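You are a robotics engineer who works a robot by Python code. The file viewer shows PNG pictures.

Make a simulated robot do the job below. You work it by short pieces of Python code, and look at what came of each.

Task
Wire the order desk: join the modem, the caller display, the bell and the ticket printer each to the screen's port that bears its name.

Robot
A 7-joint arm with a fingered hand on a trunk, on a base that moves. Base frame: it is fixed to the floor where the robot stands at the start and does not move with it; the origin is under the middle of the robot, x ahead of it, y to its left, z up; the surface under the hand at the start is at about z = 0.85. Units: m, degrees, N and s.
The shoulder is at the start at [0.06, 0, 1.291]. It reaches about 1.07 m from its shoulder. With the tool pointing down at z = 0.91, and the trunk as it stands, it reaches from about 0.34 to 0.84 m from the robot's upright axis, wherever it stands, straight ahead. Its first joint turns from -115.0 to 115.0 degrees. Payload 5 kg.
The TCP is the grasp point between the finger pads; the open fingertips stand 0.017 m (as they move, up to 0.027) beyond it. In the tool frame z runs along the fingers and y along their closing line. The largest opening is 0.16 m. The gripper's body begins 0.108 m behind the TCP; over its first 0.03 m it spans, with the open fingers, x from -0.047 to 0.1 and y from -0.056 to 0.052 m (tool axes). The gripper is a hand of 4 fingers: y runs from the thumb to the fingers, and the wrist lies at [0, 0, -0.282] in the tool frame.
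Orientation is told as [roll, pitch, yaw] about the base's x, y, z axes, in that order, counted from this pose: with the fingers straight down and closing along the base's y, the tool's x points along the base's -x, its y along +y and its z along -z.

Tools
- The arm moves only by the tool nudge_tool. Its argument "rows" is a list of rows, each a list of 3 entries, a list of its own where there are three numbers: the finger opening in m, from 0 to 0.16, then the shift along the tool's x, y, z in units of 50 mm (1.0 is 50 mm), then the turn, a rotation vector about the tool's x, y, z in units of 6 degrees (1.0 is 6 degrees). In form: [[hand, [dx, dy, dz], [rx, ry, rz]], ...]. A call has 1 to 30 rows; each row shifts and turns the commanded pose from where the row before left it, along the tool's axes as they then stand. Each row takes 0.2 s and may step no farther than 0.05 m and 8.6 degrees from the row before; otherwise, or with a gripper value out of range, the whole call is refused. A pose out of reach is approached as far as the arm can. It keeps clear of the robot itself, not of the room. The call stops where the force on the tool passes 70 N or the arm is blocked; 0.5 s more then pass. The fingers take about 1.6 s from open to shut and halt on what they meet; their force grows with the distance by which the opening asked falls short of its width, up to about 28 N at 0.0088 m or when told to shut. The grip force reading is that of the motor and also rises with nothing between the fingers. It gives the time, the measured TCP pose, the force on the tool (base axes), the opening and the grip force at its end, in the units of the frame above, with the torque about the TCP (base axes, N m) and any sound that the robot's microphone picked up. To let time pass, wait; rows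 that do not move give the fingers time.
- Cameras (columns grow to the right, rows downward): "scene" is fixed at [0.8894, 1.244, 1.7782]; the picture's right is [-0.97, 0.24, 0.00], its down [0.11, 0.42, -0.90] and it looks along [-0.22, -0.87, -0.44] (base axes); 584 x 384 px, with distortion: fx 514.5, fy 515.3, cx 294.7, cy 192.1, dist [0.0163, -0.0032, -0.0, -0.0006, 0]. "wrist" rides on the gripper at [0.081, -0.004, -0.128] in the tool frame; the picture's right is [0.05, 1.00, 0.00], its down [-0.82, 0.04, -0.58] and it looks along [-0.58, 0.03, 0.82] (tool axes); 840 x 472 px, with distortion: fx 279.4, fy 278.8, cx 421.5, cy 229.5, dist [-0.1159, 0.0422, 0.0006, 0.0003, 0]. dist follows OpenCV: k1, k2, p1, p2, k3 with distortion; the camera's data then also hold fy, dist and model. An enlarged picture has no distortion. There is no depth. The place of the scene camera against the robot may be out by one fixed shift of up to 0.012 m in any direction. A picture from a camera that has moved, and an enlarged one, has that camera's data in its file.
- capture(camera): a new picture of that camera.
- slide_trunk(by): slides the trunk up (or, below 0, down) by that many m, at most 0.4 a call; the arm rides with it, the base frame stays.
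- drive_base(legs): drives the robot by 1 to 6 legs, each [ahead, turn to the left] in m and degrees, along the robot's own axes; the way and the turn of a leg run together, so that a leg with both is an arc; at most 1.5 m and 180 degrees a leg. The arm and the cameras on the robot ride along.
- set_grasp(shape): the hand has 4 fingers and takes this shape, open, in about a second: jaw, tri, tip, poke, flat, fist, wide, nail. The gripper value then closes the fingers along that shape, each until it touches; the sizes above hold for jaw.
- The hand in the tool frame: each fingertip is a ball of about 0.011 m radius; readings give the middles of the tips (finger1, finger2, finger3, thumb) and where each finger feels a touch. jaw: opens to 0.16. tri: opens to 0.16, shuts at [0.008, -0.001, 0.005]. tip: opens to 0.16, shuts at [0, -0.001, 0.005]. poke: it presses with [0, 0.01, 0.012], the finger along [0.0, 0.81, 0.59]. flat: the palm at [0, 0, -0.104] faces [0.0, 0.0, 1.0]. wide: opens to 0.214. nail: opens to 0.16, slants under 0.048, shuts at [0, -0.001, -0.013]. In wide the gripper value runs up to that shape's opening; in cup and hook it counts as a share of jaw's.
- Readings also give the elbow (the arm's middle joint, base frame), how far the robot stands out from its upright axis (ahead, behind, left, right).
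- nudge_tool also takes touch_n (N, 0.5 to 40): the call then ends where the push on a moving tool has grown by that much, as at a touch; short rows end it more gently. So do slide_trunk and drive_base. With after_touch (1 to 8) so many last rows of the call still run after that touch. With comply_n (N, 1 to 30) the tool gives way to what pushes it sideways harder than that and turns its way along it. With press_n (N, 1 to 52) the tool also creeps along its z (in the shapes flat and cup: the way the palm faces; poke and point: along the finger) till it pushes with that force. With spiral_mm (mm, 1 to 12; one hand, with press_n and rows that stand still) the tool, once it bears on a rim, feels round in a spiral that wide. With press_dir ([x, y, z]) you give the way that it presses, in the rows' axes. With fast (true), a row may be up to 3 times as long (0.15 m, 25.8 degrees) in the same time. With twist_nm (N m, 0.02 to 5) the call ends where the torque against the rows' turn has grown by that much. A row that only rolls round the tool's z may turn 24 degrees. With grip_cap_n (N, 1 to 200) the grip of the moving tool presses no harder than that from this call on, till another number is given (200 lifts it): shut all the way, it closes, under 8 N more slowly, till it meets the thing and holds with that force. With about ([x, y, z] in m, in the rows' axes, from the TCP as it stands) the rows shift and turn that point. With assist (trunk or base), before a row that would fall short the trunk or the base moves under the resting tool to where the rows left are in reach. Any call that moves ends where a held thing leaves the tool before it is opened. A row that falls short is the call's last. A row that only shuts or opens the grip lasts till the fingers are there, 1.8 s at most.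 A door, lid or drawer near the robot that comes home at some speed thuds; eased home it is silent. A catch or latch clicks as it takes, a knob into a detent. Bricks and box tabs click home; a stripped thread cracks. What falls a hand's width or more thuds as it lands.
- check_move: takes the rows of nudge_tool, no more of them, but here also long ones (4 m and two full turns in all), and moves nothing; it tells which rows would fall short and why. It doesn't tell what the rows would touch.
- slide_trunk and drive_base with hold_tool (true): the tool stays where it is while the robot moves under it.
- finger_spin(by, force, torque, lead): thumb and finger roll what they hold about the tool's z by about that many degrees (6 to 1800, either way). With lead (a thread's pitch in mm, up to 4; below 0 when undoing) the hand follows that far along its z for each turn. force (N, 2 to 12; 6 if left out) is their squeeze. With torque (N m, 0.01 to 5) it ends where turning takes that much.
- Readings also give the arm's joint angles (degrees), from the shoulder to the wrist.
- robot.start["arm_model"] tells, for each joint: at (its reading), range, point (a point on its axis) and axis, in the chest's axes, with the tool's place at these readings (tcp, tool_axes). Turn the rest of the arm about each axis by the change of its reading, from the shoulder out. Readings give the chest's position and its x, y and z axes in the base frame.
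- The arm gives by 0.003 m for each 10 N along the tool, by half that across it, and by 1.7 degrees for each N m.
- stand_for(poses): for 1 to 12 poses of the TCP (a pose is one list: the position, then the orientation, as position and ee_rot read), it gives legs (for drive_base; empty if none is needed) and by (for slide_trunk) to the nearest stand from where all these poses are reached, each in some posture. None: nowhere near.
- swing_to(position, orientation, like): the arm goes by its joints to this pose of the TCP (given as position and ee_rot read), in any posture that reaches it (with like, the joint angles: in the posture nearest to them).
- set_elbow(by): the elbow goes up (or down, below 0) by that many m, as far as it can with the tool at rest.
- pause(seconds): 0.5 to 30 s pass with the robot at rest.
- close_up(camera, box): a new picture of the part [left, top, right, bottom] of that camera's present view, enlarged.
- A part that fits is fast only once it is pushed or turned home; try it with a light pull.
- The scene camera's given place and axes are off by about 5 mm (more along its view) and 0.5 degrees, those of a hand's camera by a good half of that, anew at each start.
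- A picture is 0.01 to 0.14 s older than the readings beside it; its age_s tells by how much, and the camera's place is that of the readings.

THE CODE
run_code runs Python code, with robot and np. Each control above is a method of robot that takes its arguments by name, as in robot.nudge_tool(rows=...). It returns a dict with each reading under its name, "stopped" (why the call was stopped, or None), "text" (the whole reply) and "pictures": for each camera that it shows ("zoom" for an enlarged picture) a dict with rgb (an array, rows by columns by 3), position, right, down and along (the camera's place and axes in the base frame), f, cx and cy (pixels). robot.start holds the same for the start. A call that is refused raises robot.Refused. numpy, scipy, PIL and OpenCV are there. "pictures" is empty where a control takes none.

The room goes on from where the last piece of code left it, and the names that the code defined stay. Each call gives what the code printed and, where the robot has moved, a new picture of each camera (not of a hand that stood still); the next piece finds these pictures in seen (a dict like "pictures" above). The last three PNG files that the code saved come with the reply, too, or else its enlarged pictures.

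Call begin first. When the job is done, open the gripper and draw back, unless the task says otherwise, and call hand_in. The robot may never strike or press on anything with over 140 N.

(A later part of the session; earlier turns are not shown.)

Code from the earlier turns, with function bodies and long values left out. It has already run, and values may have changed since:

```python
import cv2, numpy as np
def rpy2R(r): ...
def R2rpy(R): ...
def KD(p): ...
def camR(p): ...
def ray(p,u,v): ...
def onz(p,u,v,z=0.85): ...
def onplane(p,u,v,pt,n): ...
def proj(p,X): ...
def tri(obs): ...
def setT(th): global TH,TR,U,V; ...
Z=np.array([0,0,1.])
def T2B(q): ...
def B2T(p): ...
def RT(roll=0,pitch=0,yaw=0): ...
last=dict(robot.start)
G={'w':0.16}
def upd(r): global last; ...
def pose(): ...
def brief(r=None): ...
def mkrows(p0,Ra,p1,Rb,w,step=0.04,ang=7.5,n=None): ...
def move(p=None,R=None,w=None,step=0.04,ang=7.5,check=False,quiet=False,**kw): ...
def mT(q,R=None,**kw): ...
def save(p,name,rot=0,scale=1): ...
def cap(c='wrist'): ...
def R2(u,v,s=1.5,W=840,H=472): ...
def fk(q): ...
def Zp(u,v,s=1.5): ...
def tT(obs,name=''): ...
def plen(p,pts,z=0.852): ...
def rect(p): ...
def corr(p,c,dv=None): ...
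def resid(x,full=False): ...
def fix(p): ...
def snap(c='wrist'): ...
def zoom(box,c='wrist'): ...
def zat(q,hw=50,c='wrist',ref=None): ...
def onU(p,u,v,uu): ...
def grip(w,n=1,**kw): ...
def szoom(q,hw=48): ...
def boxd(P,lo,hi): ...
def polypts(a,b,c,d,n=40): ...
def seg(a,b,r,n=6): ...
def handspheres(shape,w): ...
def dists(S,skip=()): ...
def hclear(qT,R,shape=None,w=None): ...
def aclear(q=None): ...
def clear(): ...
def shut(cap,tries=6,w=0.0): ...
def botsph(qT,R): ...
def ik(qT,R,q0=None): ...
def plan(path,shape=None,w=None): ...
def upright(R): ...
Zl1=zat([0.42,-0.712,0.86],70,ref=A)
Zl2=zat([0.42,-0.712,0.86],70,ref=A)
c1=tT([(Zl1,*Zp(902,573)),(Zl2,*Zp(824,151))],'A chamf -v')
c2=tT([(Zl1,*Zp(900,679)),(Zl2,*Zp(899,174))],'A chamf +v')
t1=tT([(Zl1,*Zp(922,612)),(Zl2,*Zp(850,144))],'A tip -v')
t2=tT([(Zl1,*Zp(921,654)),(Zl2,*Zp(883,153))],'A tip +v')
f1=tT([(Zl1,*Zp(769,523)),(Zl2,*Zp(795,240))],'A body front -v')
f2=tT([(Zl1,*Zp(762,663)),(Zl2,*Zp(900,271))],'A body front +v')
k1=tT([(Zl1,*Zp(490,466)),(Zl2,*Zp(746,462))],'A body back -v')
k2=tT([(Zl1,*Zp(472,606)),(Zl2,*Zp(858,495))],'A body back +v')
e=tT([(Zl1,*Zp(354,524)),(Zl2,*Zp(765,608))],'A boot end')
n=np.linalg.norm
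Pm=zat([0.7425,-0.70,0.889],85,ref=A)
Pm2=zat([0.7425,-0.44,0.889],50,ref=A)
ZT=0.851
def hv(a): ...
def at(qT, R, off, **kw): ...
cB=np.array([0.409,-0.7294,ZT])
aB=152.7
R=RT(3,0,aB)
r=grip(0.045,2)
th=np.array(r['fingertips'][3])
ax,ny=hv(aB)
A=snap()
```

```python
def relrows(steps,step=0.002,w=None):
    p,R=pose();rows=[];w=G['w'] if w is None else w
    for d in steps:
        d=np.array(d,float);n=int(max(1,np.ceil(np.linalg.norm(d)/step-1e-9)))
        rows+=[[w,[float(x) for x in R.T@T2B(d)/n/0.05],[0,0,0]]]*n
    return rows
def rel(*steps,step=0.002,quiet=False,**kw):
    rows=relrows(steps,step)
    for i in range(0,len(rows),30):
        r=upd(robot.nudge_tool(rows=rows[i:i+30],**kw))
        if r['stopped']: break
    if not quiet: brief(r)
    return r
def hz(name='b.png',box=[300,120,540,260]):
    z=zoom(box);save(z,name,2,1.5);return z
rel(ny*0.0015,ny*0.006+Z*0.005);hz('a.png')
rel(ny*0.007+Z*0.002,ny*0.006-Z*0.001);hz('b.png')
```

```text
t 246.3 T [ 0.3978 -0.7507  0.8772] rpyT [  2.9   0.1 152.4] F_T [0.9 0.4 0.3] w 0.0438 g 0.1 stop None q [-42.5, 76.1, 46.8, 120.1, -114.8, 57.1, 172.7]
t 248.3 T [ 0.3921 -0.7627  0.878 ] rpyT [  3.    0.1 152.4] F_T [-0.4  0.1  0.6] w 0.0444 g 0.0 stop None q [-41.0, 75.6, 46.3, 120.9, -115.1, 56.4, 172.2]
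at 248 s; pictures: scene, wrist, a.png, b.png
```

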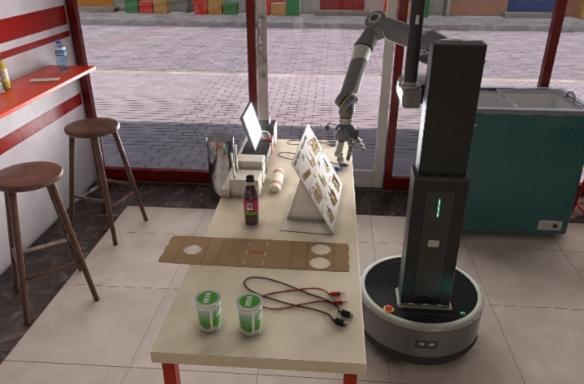

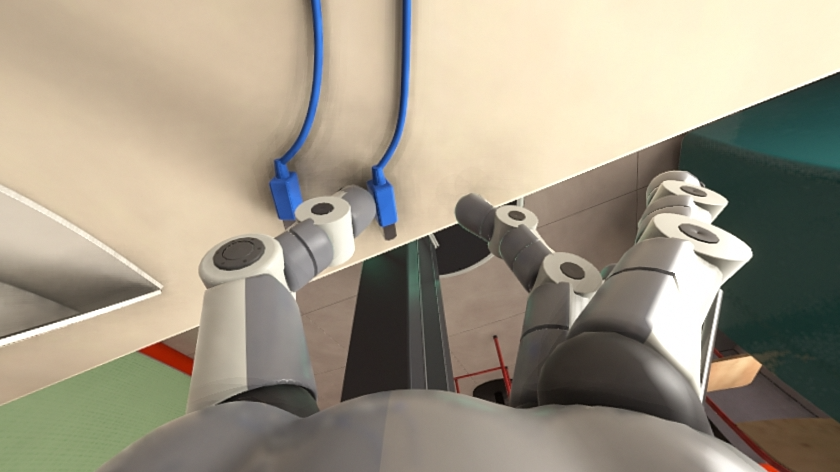

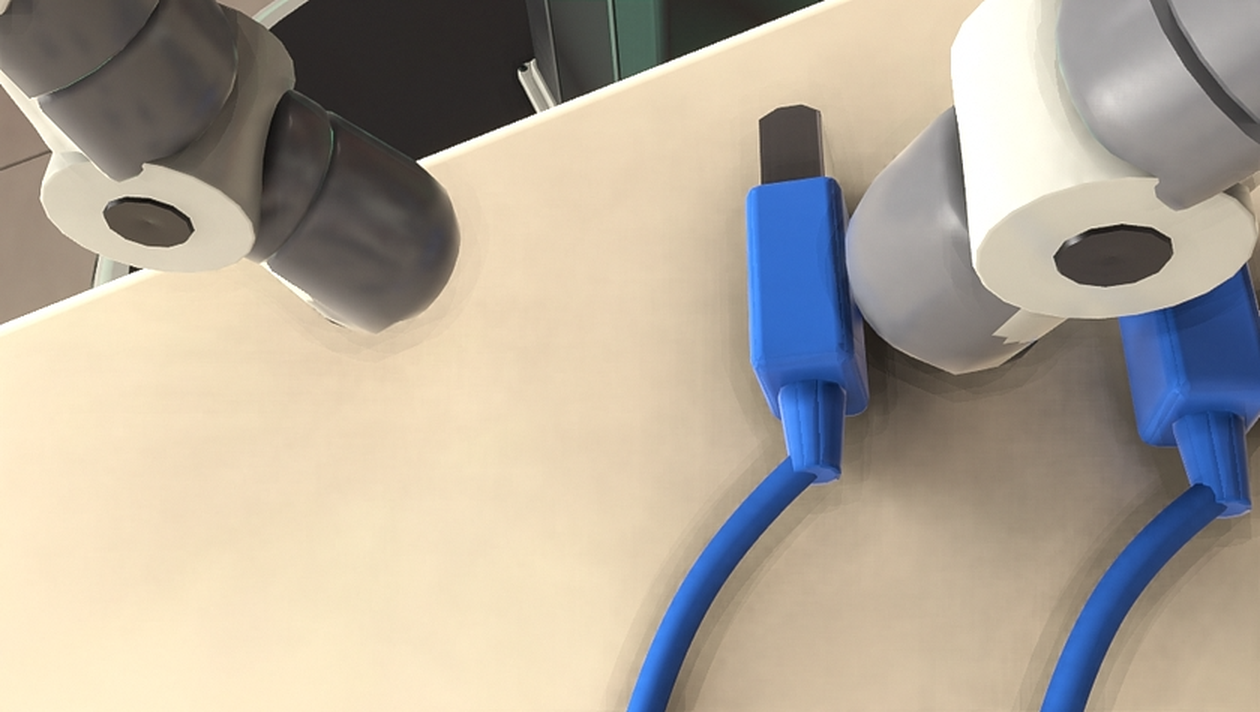

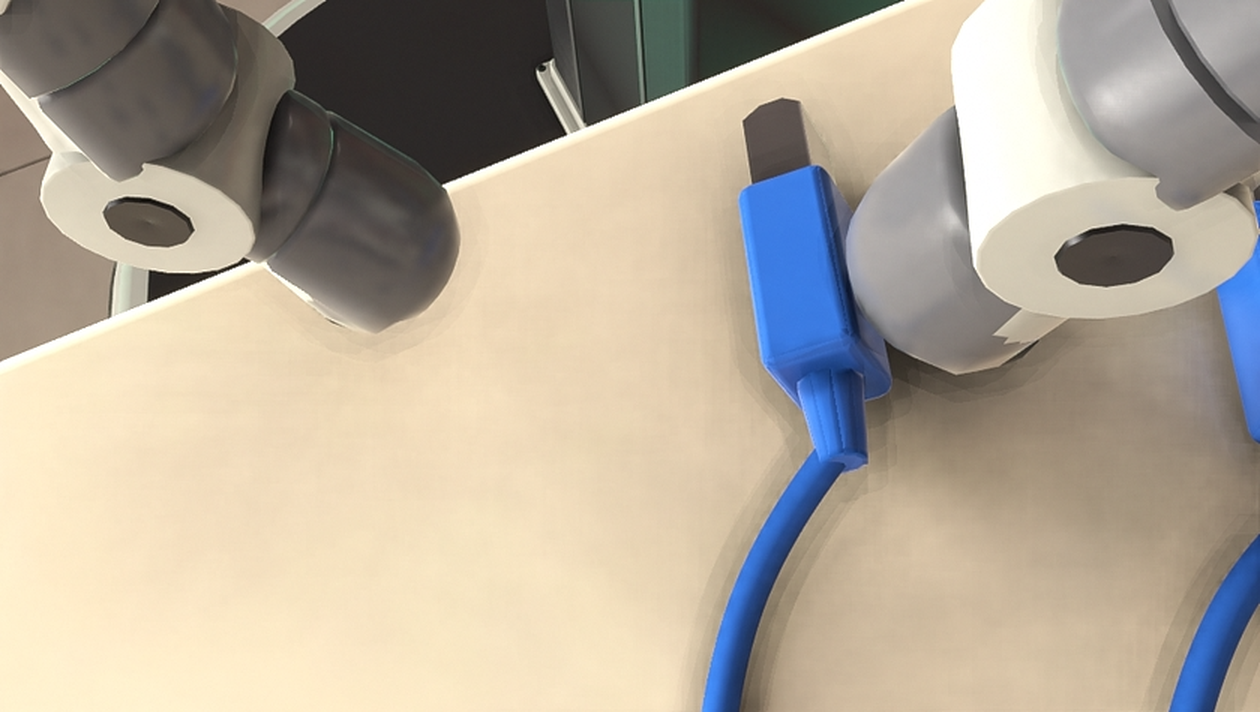

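```python
rel(ny*0.004+Z*0.0035);hz('a.png')
rel(ny*0.005+Z*0.001);hz('b.png')
```

```text
t 249.3 T [ 0.3893 -0.7654  0.881 ] rpyT [  2.8   0.1 152.4] F_T [ 0.4 -0.3 -0.3] w 0.0444 g 0.1 stop None q [-40.3, 75.0, 46.3, 121.7, -115.1, 56.3, 172.1]
t 250.3 T [ 0.3868 -0.7692  0.8827] rpyT [  2.8   0.1 152.4] F_T [ 0.4 -0.5  0.8] w 0.0444 g 0.0 stop None q [-39.7, 74.6, 46.2, 121.9, -115.0, 56.0, 171.7]
at 250 s; pictures: scene, wrist, a.png, b.png
```

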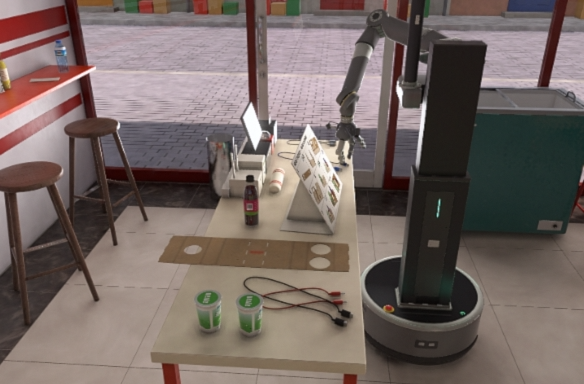

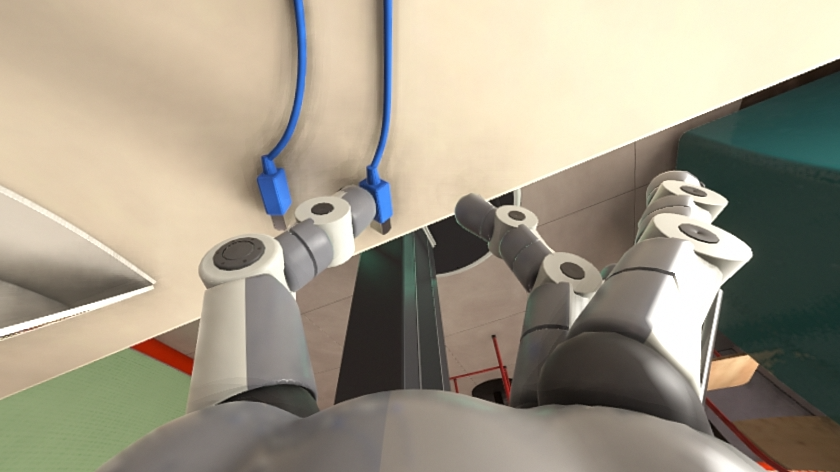

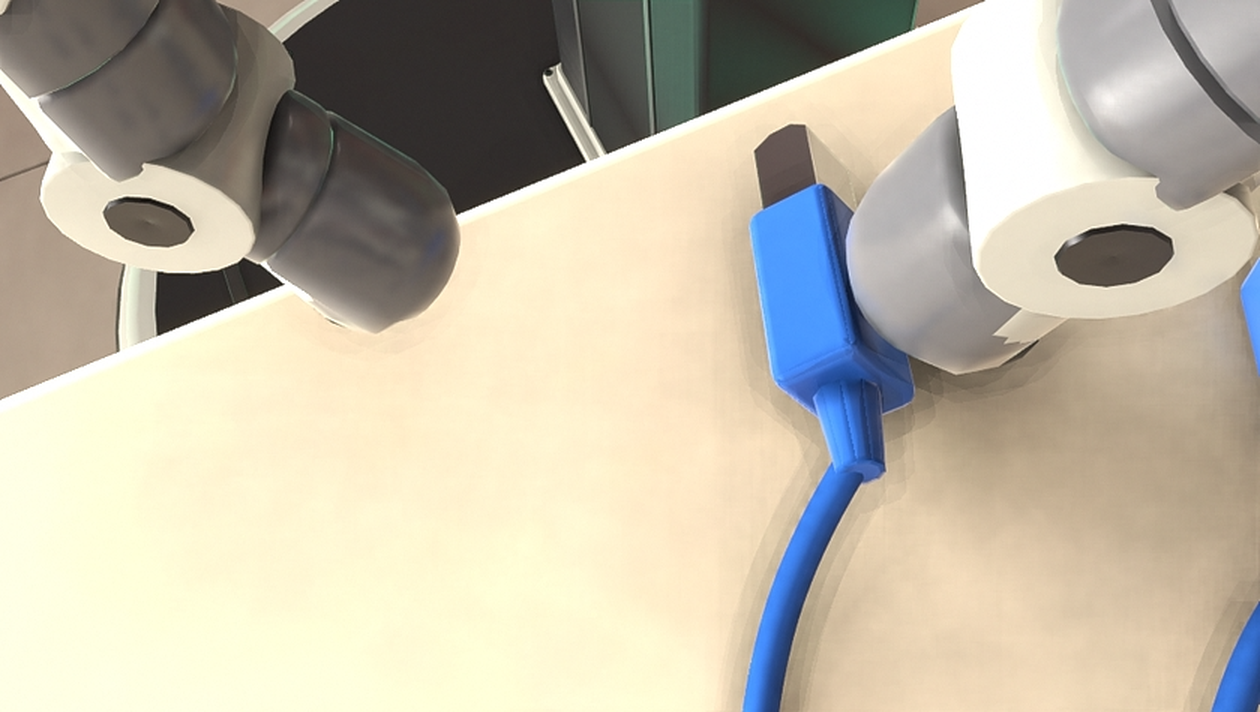

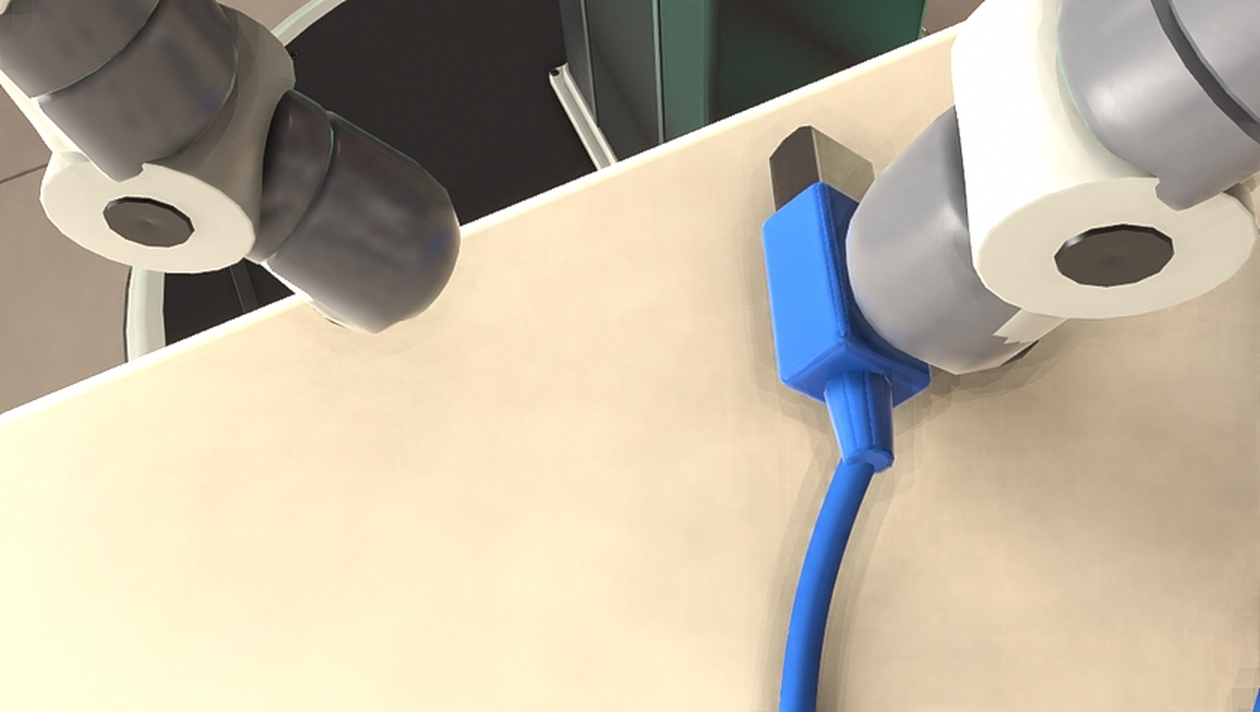

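```python
rel(ny*0.006);hz('a.png')
rel(ny*0.002-Z*0.003,touch_n=2);hz('b.png')
rel(Z*0.02,step=0.003);hz('c.png')
```

```text
t 251.3 T [ 0.3854 -0.7757  0.8829] rpyT [  2.8   0.1 152.4] F_T [-0.4 -1.1 -0.1] w 0.0444 g 0.0 stop None q [-39.0, 74.3, 46.0, 122.3, -115.1, 55.7, 171.4]
t 252.4 T [ 0.3838 -0.7768  0.8813] rpyT [  2.8   0.1 152.4] F_T [ 0.3 -0.8  1.1] w 0.0444 g 0.0 stop None q [-38.9, 74.6, 45.7, 122.2, -115.5, 55.5, 171.6]
    touch: [-, -, -, [0.0029, -0.0264, 0.0124]]
t 255.4 T [ 0.3839 -0.777   0.9009] rpyT [  2.9   0.1 152.5] F_T [-0.1 -0.  -0.1] w 0.0444 g 0.1 stop None q [-37.9, 72.1, 47.5, 123.9, -113.2, 56.2, 170.4]
at 255 s; pictures: scene, wrist, a.png, b.png, c.png
```

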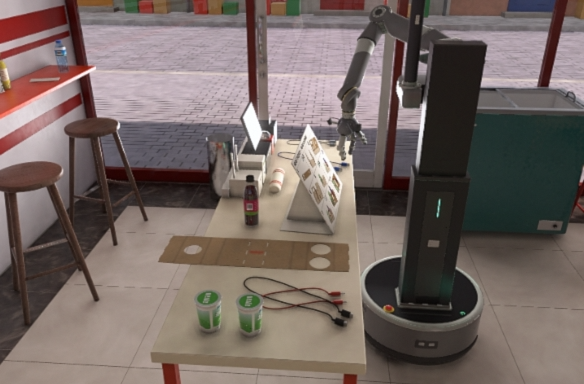

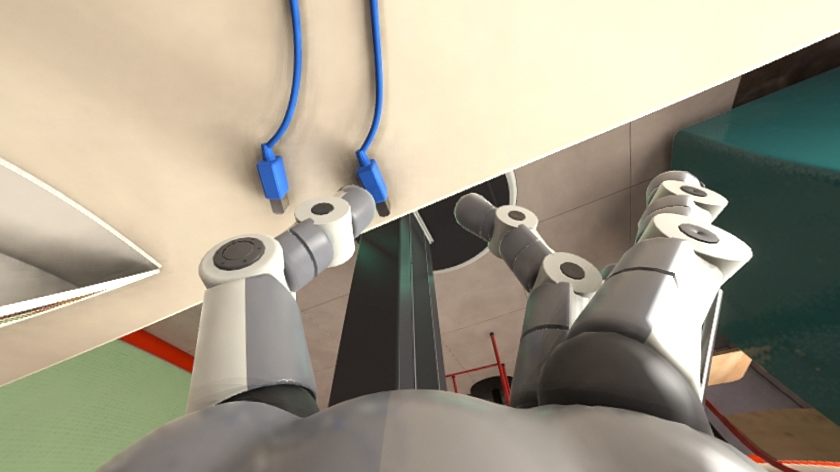

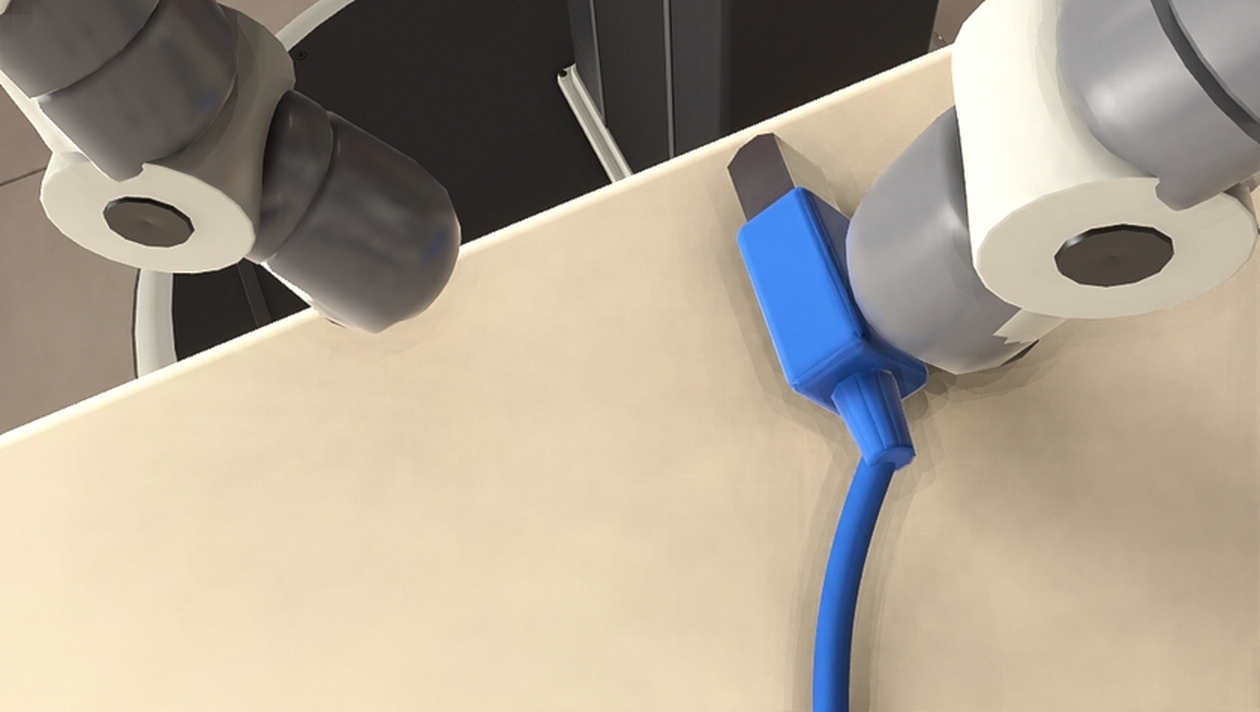

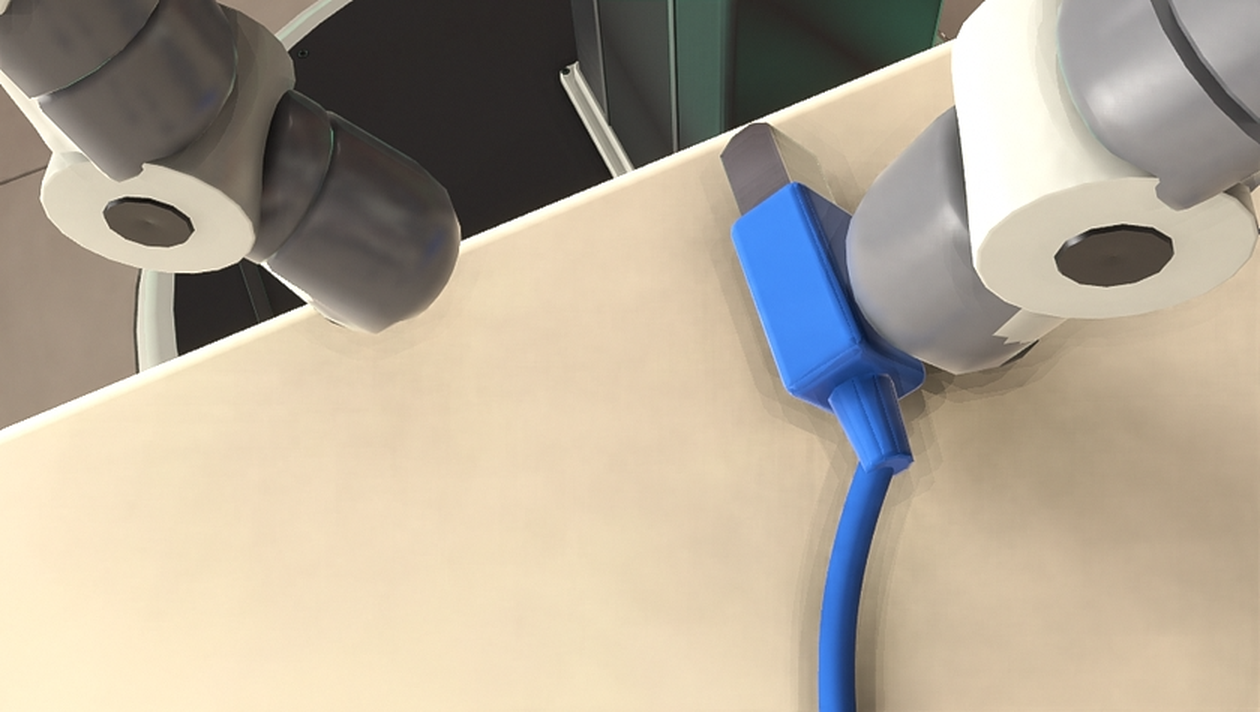

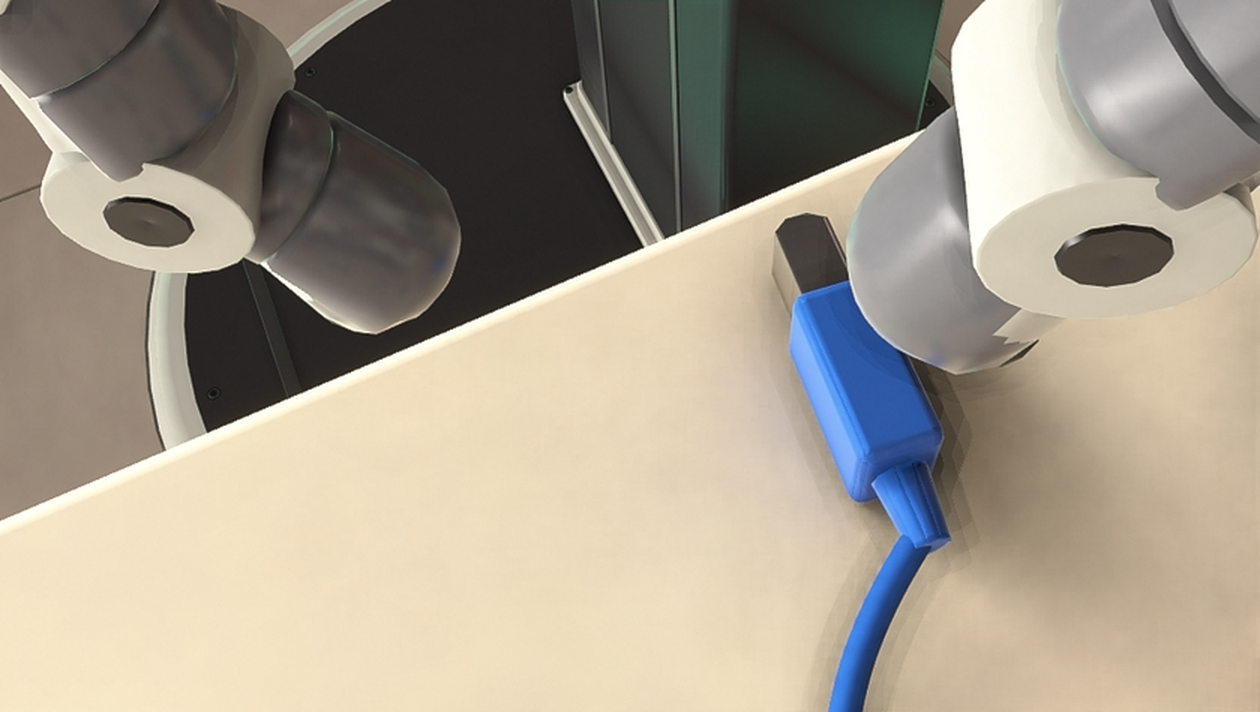

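```python
HZ={}
def hz(name='b.png',box=[300,120,540,260]):
    z=zoom(box);save(z,name,2,1.5);HZ[name[0]]=z;return z
z=hz('c.png')
def onT(z,u,v,h): return B2T(onz(z,*Zp(u,v),ZT+h))
tip=onT(z,803,214,0.0138);bo=onT(z,927,543,0.008);print(tip,bo,np.linalg.norm((tip-bo)[:2]))
aB=np.degrees(np.arctan2(*(tip-bo)[[1,0]]));ax,ny=hv(aB);cB=tip-ax*0.0265;cB[2]=ZT;print(aB,cB)
def rollarc(T,W,r=0.011,x0=0.0,angs=(15,30,45,60,75,85)):
    out=[];te=(T/2+x0)/r
    for a in (0,)+tuple(angs):
        t=np.radians(a);Rm=lambda t,v:np.array([v[0]*np.cos(t)+v[1]*np.sin(t),-v[0]*np.sin(t)+v[1]*np.cos(t)])
        c=Rm(t,(-T/2+x0-r*t,W+r)) if t<=te else Rm(t,(-T,W))+r*np.array([np.sin(te),np.cos(te)])
        out.append(c)
    return np.diff(np.array(out),axis=0)
print(rollarc(0.0115,0.016,x0=0.001))
R=RT(0,0,152)
th=np.array(last['fingertips'][3])
at(cB+ax*0.002+ny*0.001+[0,0,0.040],R,th,step=0.01)
r=rel(-Z*0.016,step=0.001,touch_n=1.5);print(B2T(pose()[0]+pose()[1]@th))
hz('a.png')
```

```text
[ 0.37   -0.7482  0.8648] [ 0.4173 -0.7562  0.859 ] 0.04792864107276856
170.39489214468867 [ 0.3961 -0.7526  0.851 ]
[[ 0.0044  0.0011]
 [ 0.0048  0.0006]
 [ 0.0051 -0.0002]
 [ 0.0049 -0.0015]
 [ 0.0044 -0.0027]
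 [ 0.0025 -0.0024]]
t 256.1 T [ 0.3765 -0.7836  0.8954] rpyT [  0.3   0.  152. ] F_T [0.  0.2 0.5] w 0.0444 g 0.0 stop None q [-34.4, 72.8, 46.9, 125.0, -114.8, 53.1, 170.7]
t 258.8 T [ 0.3773 -0.785   0.8855] rpyT [  0.3   0.  152. ] F_T [-0.2  0.3  0.9] w 0.0444 g 0.1 stop stopped in row 11: the force on the tool changed by as much as was asked; the commanded pose now lies on the row's line, as far along as the tool got q [-35.0, 74.1, 46.0, 124.0, -115.9, 52.8, 171.2]
    touch: [-, -, -, [0.0014, -0.0384, 0.0188]]
[ 0.394  -0.7542  0.8814]
at 259 s; pictures: scene, wrist, c.png, a.png
```

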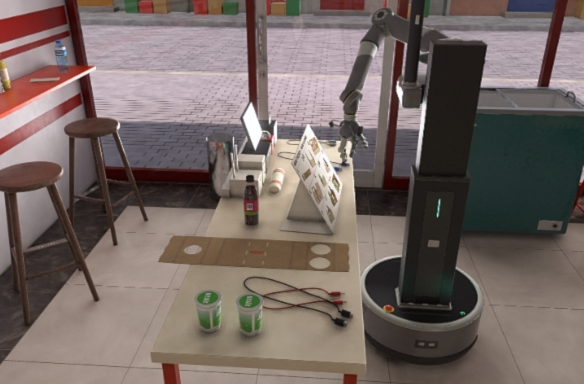

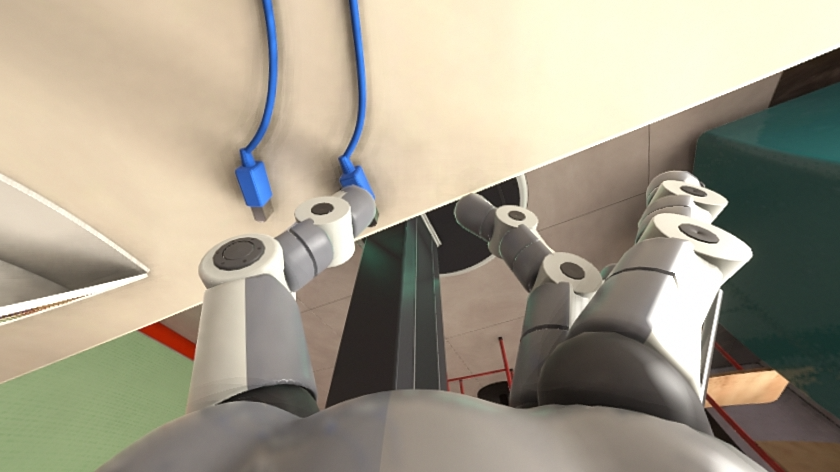

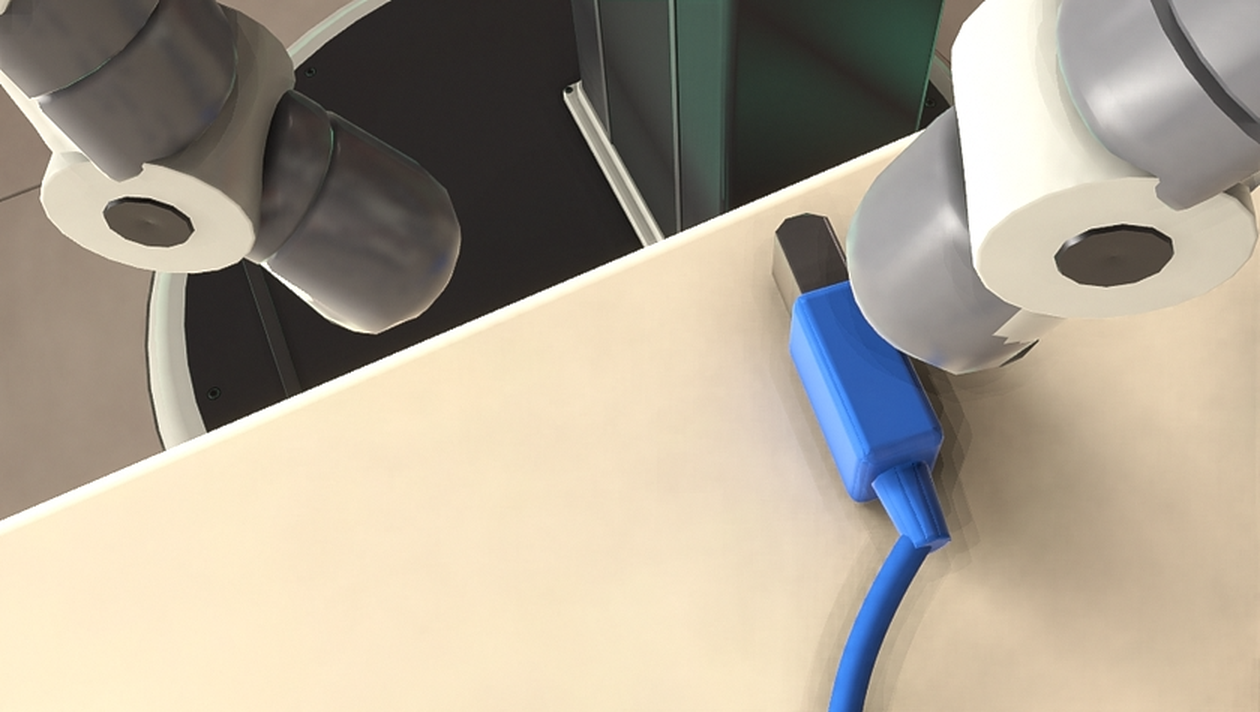

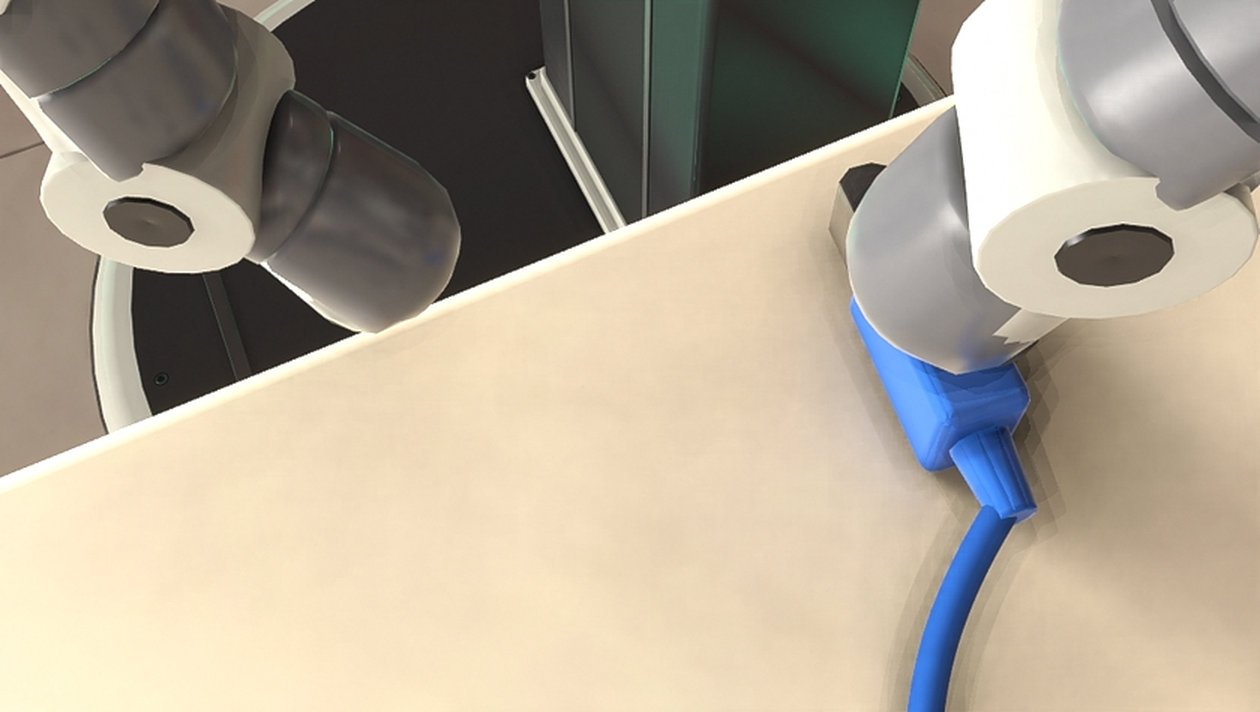

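```python
rel(-Z*0.0006,ny*0.0044+Z*0.0014,ny*0.0045+Z*0.0003,step=0.0015);hz('a.png')
rel(ny*0.0045-Z*0.0009,ny*0.0041-Z*0.0019,step=0.0015);hz('b.png')
```

```text
t 260.8 T [ 0.3758 -0.7911  0.886 ] rpyT [  0.3   0.  152. ] F_T [ 0.1 -0.8 -0.1] w 0.0444 g 0.1 stop None q [-34.0, 73.6, 45.8, 124.2, -115.4, 52.4, 170.1]
t 262.9 T [ 0.3734 -0.8008  0.8827] rpyT [  0.3   0.  152. ] F_T [-0.3  0.  -1.2] w 0.0444 g 0.0 stop None q [-33.1, 73.6, 45.2, 123.9, -115.5, 51.7, 169.2]
at 263 s; pictures: scene, wrist, a.png, b.png
```

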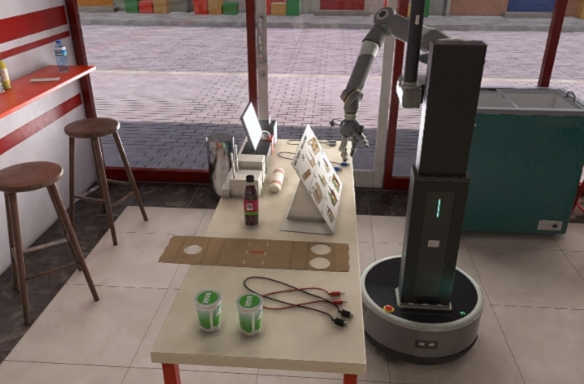

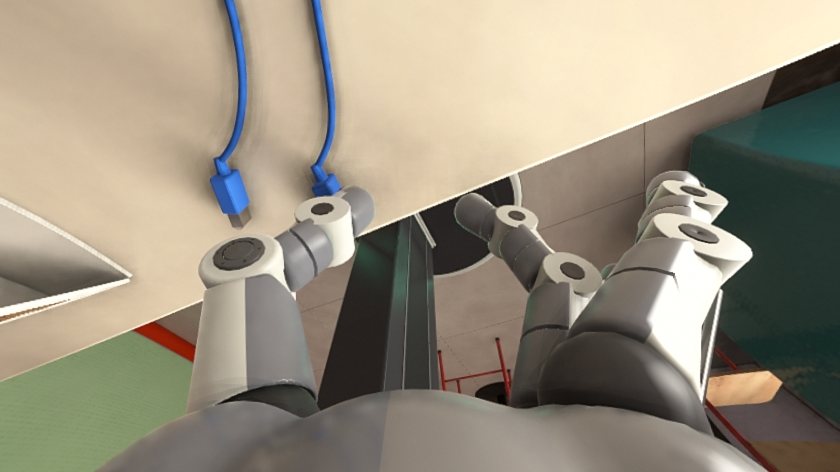

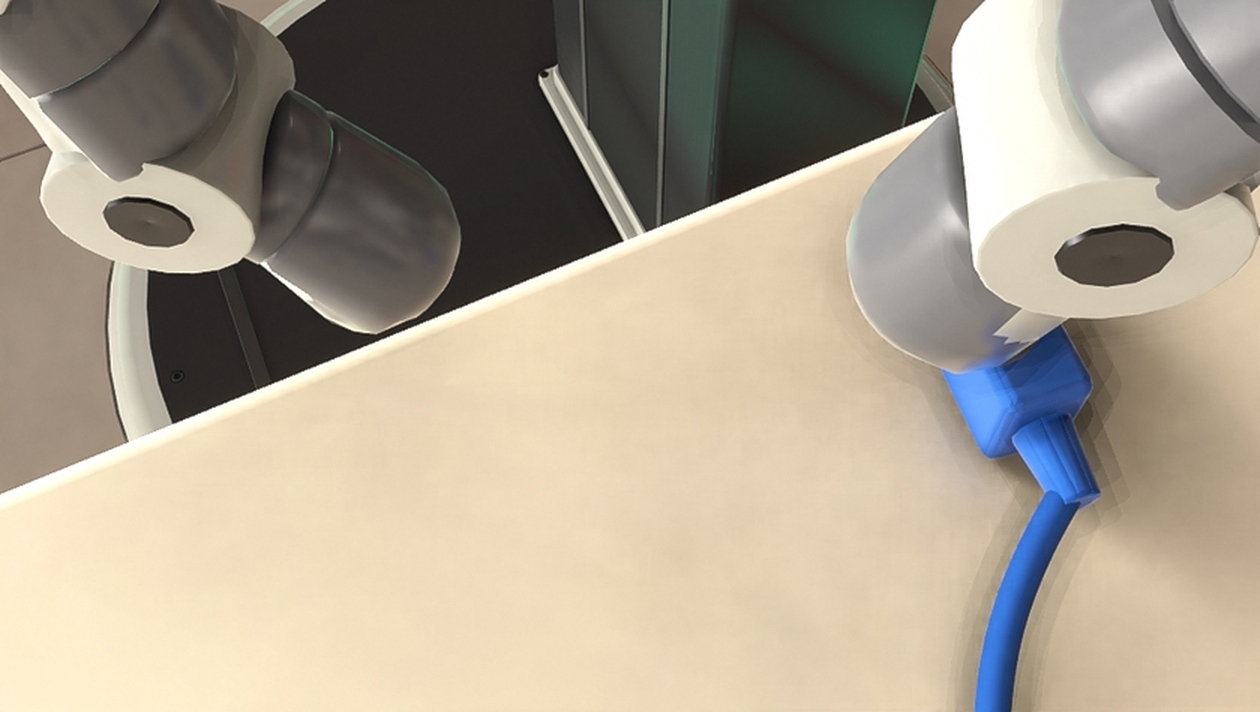

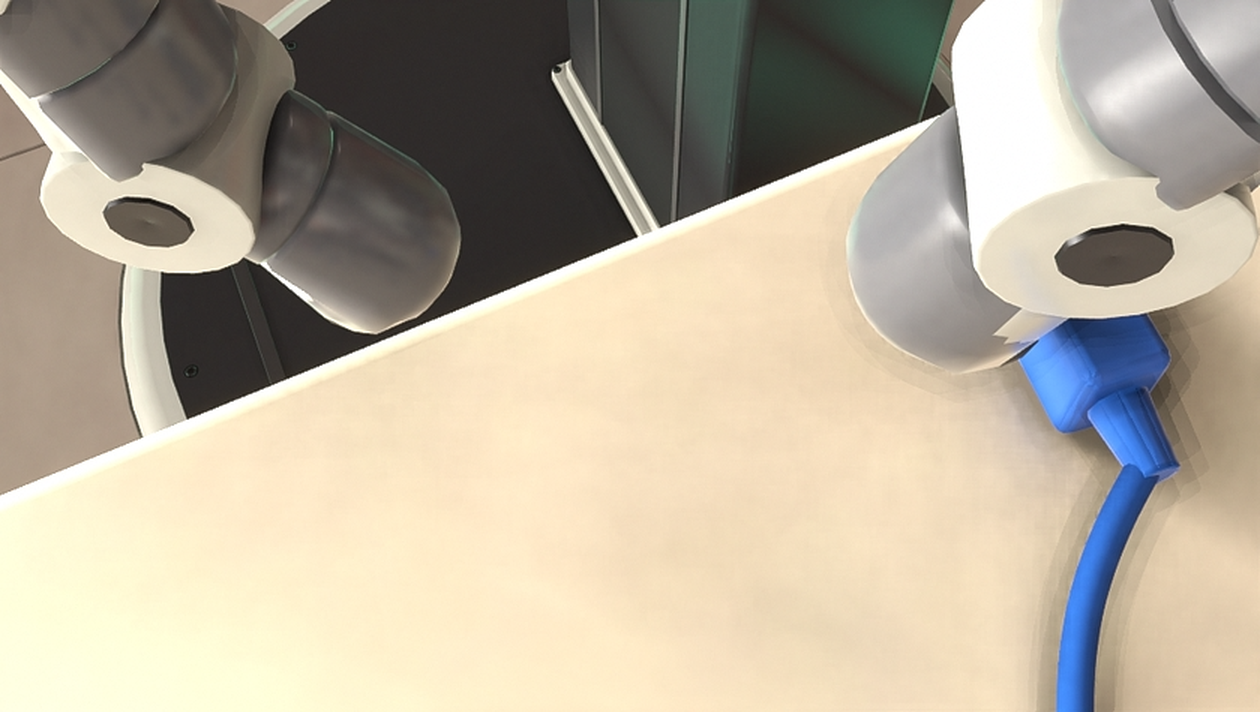

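```python
rel(Z*0.03,step=0.005,quiet=True)
mT([0.45,-0.82,1.0],RT(0,0,-150),quiet=True)
mT([0.5,-0.88,1.15],RT(0,0,-76),quiet=True)
r=upd(robot.set_grasp(shape='poke'));print(r['text'])
s=szoom([0.5,-0.88,1.19]);save(s,'a.png',0,1.5)
```

```text
t: 270.4
position: [0.1989, -0.9948, 1.1493]
ee_rot: [-0.2, 0.2, -94.5]
contact_force: [-0.4, -0.5, 0.7]
ft_torque: [0.01, 0.0, -0.01]
width: 0.0002
gripper_force: 0.0
shape: poke
fingertips: [[0.029, 0.0125, -0.0379], [0.001, 0.0146, -0.0353], [-0.0298, 0.0122, -0.0353], [0.0003, 0.0022, 0.0059]]
joint angles: [-24.4, 53.1, 67.9, 105.9, -76.7, 74.3, -10.7]
elbow: [-0.1616, -1.0002, 1.5924]
trunk travel left (down, up): [-0.98, 0.01]
robot x, y, heading: [-0.2122, -0.6272, -108.9]
stands out: [0.421, 0.302, 0.6, 0.345]
chest position: [-0.2105, -0.6291, 1.3693]
chest axes: [[-0.3221, -0.9467, 0.0], [0.9467, -0.3221, -0.0002], [0.0002, -0.0001, 1.0]]
at 270 s; pictures: scene, wrist, a.png
```

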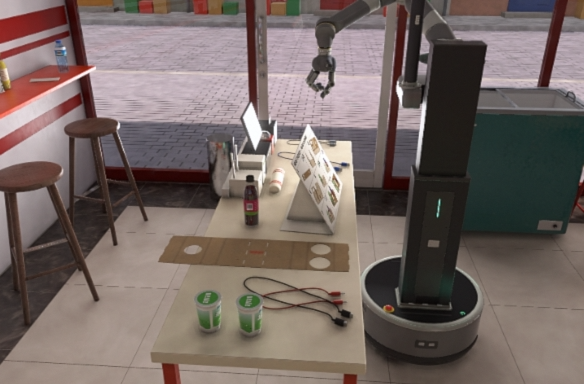

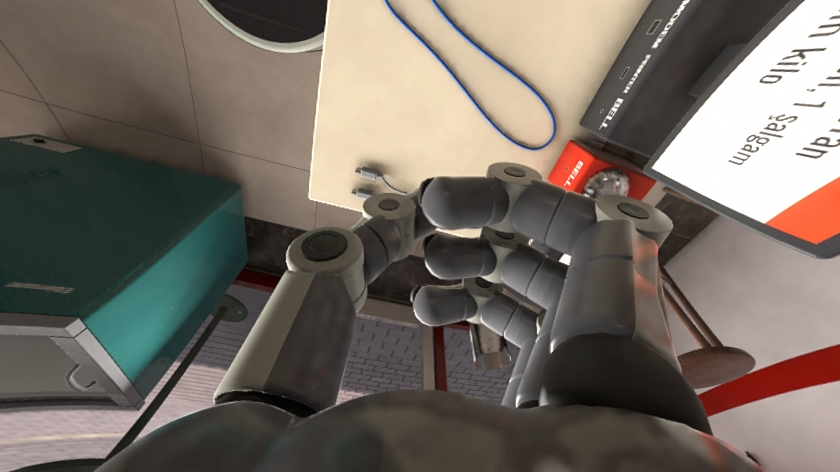

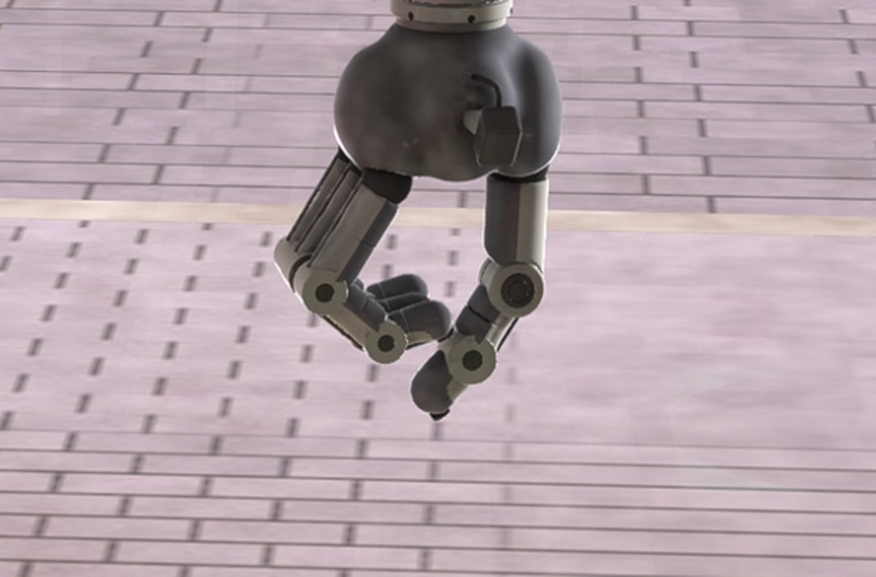

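```python
r=upd(robot.set_grasp(shape='tip'));grip(0.03,2)
def tips(n=3):
    return np.array(last['fingertips'])
R=RT(-15,0,0)
mT([0.42,-0.87,1.0],R,quiet=True)
f3=tips()[2];print(f3)
print(hclear(cB+[0,0,0.027]-TR.T@R@f3,R))
at(cB+ax*0.002+ny*0.001+[0,0,0.036],R,f3,step=0.02);clear()
r=rel(-Z*0.014,step=0.001,touch_n=1.5);print(B2T(pose()[0]+pose()[1]@tips()[2]),tips()[2])
A=snap();save(zat(cB+[0,0,0.015],80,ref=A),'a.png',2,1.5)
```

```text
[-0.0302  0.1238 -0.0153]
{'table': 0.0097, 'sign': 0.1959, 'wrap': 0.2885, 'dome': 0.3238}
t 278.6 T [ 0.3649 -0.8755  0.903 ] rpyT [-15.2   0.1  -0.1] F_T [-0.1  0.3  0.3] w 0.0306 g 0.1 stop None q [-37.2, 67.1, 40.4, 126.4, -123.4, 60.3, -33.4]
hand {'table': 0.017, 'sign': 0.1956, 'wrap': 0.2892, 'dome': 0.3265} arm {'sign': 0.2498, 'table': 0.2609, 'dome': 0.3814, 'screen': 0.3861} [ 0.24  -1.002  1.493]
t 281.9 T [ 0.364  -0.8763  0.8929] rpyT [-14.8  -0.1  -0. ] F_T [ 0.9 -0.3  1.5] w 0.0306 g 0.0 stop stopped in row 14: the force on the tool changed by as much as was asked; the commanded pose now lies on the row's line, as far along as the tool got q [-37.4, 68.5, 39.5, 125.7, -124.7, 59.8, -32.6]
    touch: [-, -, [-0.0296, 0.1263, -0.0064], -]
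[ 0.3945 -0.7512  0.8757] [-0.0305  0.1254 -0.0153]
at 282 s; pictures: scene, wrist, a.png
```

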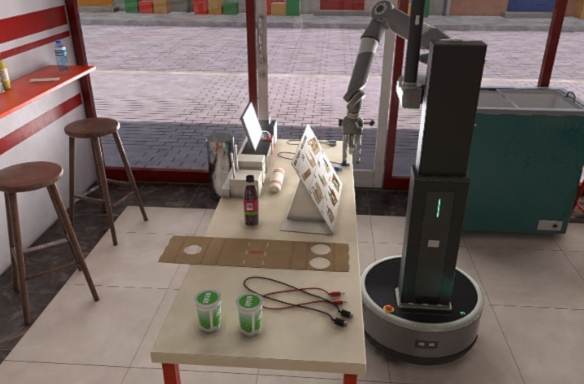

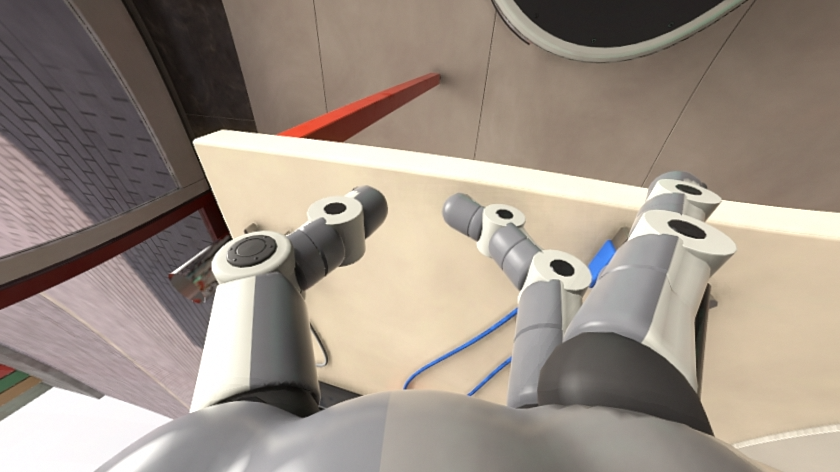

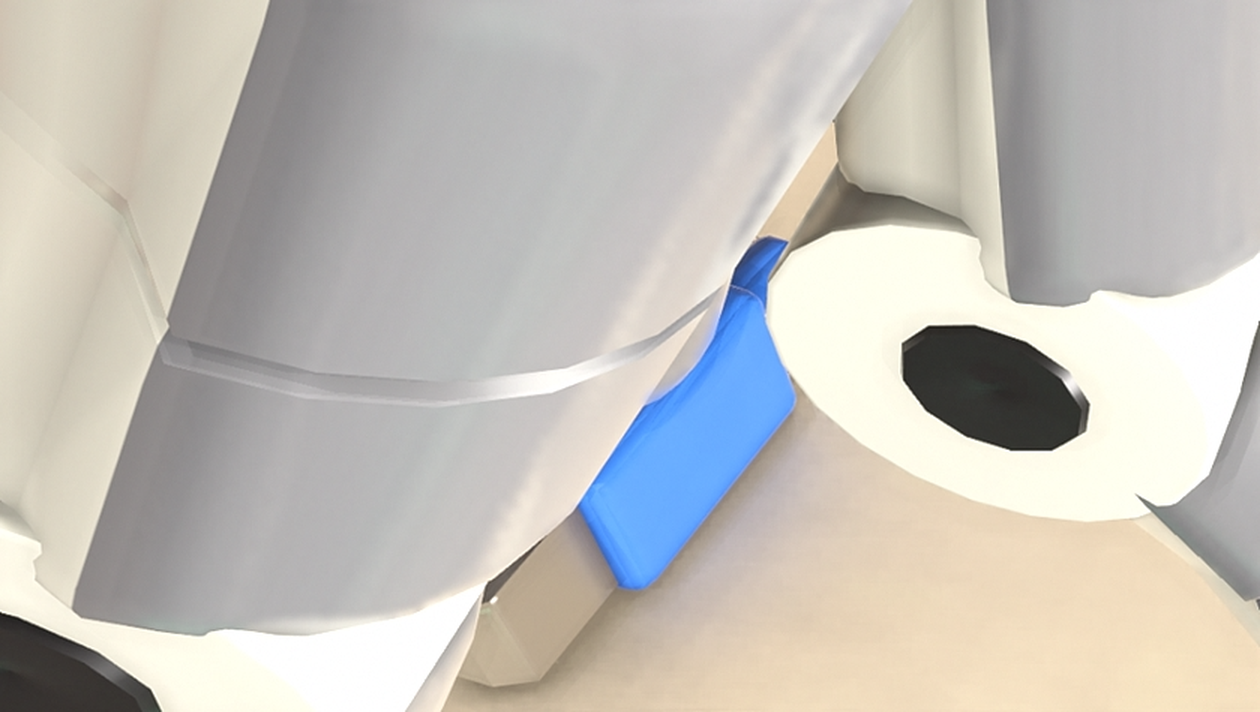

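```python
arc=rollarc(0.0115,0.0155,r=0.009,x0=-0.0005);print(arc)
rel(-Z*0.0007)
ims=[]
for d in arc:
    rel(ny*d[0]+Z*d[1],step=0.0015)
    ims.append(np.rot90(zoom([540,190,700,290])['rgb'],2))
save(np.vstack([np.hstack(ims[i:i+2]) for i in(0,2,4)]),'a.png',0,0.8)
```

```text
[[ 0.0043  0.0014]
 [ 0.0047  0.0008]
 [ 0.005  -0.0001]
 [ 0.0048 -0.0014]
 [ 0.0043 -0.0026]
 [ 0.0024 -0.0023]]
t 282.2 T [ 0.364  -0.8763  0.893 ] rpyT [-14.8  -0.1  -0. ] F_T [ 0.4 -1.   1.3] w 0.0306 g 0.1 stop None q [-37.4, 68.5, 39.5, 125.7, -124.7, 59.8, -32.6]
    touch: [-, -, [-0.03, 0.1266, -0.0069], -]
t 283.5 T [ 0.3634 -0.8811  0.8933] rpyT [-14.5  -0.3   0.1] F_T [-0.1  0.5  1.3] w 0.0306 g 0.0 stop None q [-36.6, 68.1, 39.4, 125.7, -124.4, 59.0, -33.3]
    touch: [-, -, [-0.0309, 0.1259, -0.005], -]
t 285.1 T [ 0.3611 -0.8846  0.8948] rpyT [-14.9  -0.1  -0.2] F_T [-0.6 -0.2  0.2] w 0.0306 g 0.0 stop None q [-36.6, 67.9, 39.1, 125.7, -124.4, 59.1, -33.4]
t 286.0 T [ 0.3618 -0.8899  0.8947] rpyT [-14.9   0.   -0.2] F_T [0.5 0.3 0.3] w 0.0306 g 0.1 stop None q [-36.2, 67.7, 38.9, 125.5, -124.3, 58.7, -33.8]
t 287.1 T [ 0.3607 -0.8961  0.8936] rpyT [-14.9   0.   -0.2] F_T [ 0.5 -0.3 -0.2] w 0.0306 g 0.0 stop None q [-35.6, 67.5, 38.5, 125.4, -124.4, 58.1, -34.2]
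t 288.4 T [ 0.3598 -0.8995  0.8915] rpyT [-14.9   0.   -0.2] F_T [-0.2 -0.1  0.3] w 0.0306 g 0.0 stop None q [-35.3, 67.6, 38.1, 125.3, -124.6, 57.8, -34.3]
t 289.2 T [ 0.3589 -0.9013  0.8882] rpyT [-14.9   0.   -0.2] F_T [0.3 0.2 0. ] w 0.0306 g 0.1 stop None q [-35.3, 68.0, 37.7, 124.9, -125.0, 57.5, -34.2]
at 289 s; pictures: scene, wrist, a.png
```

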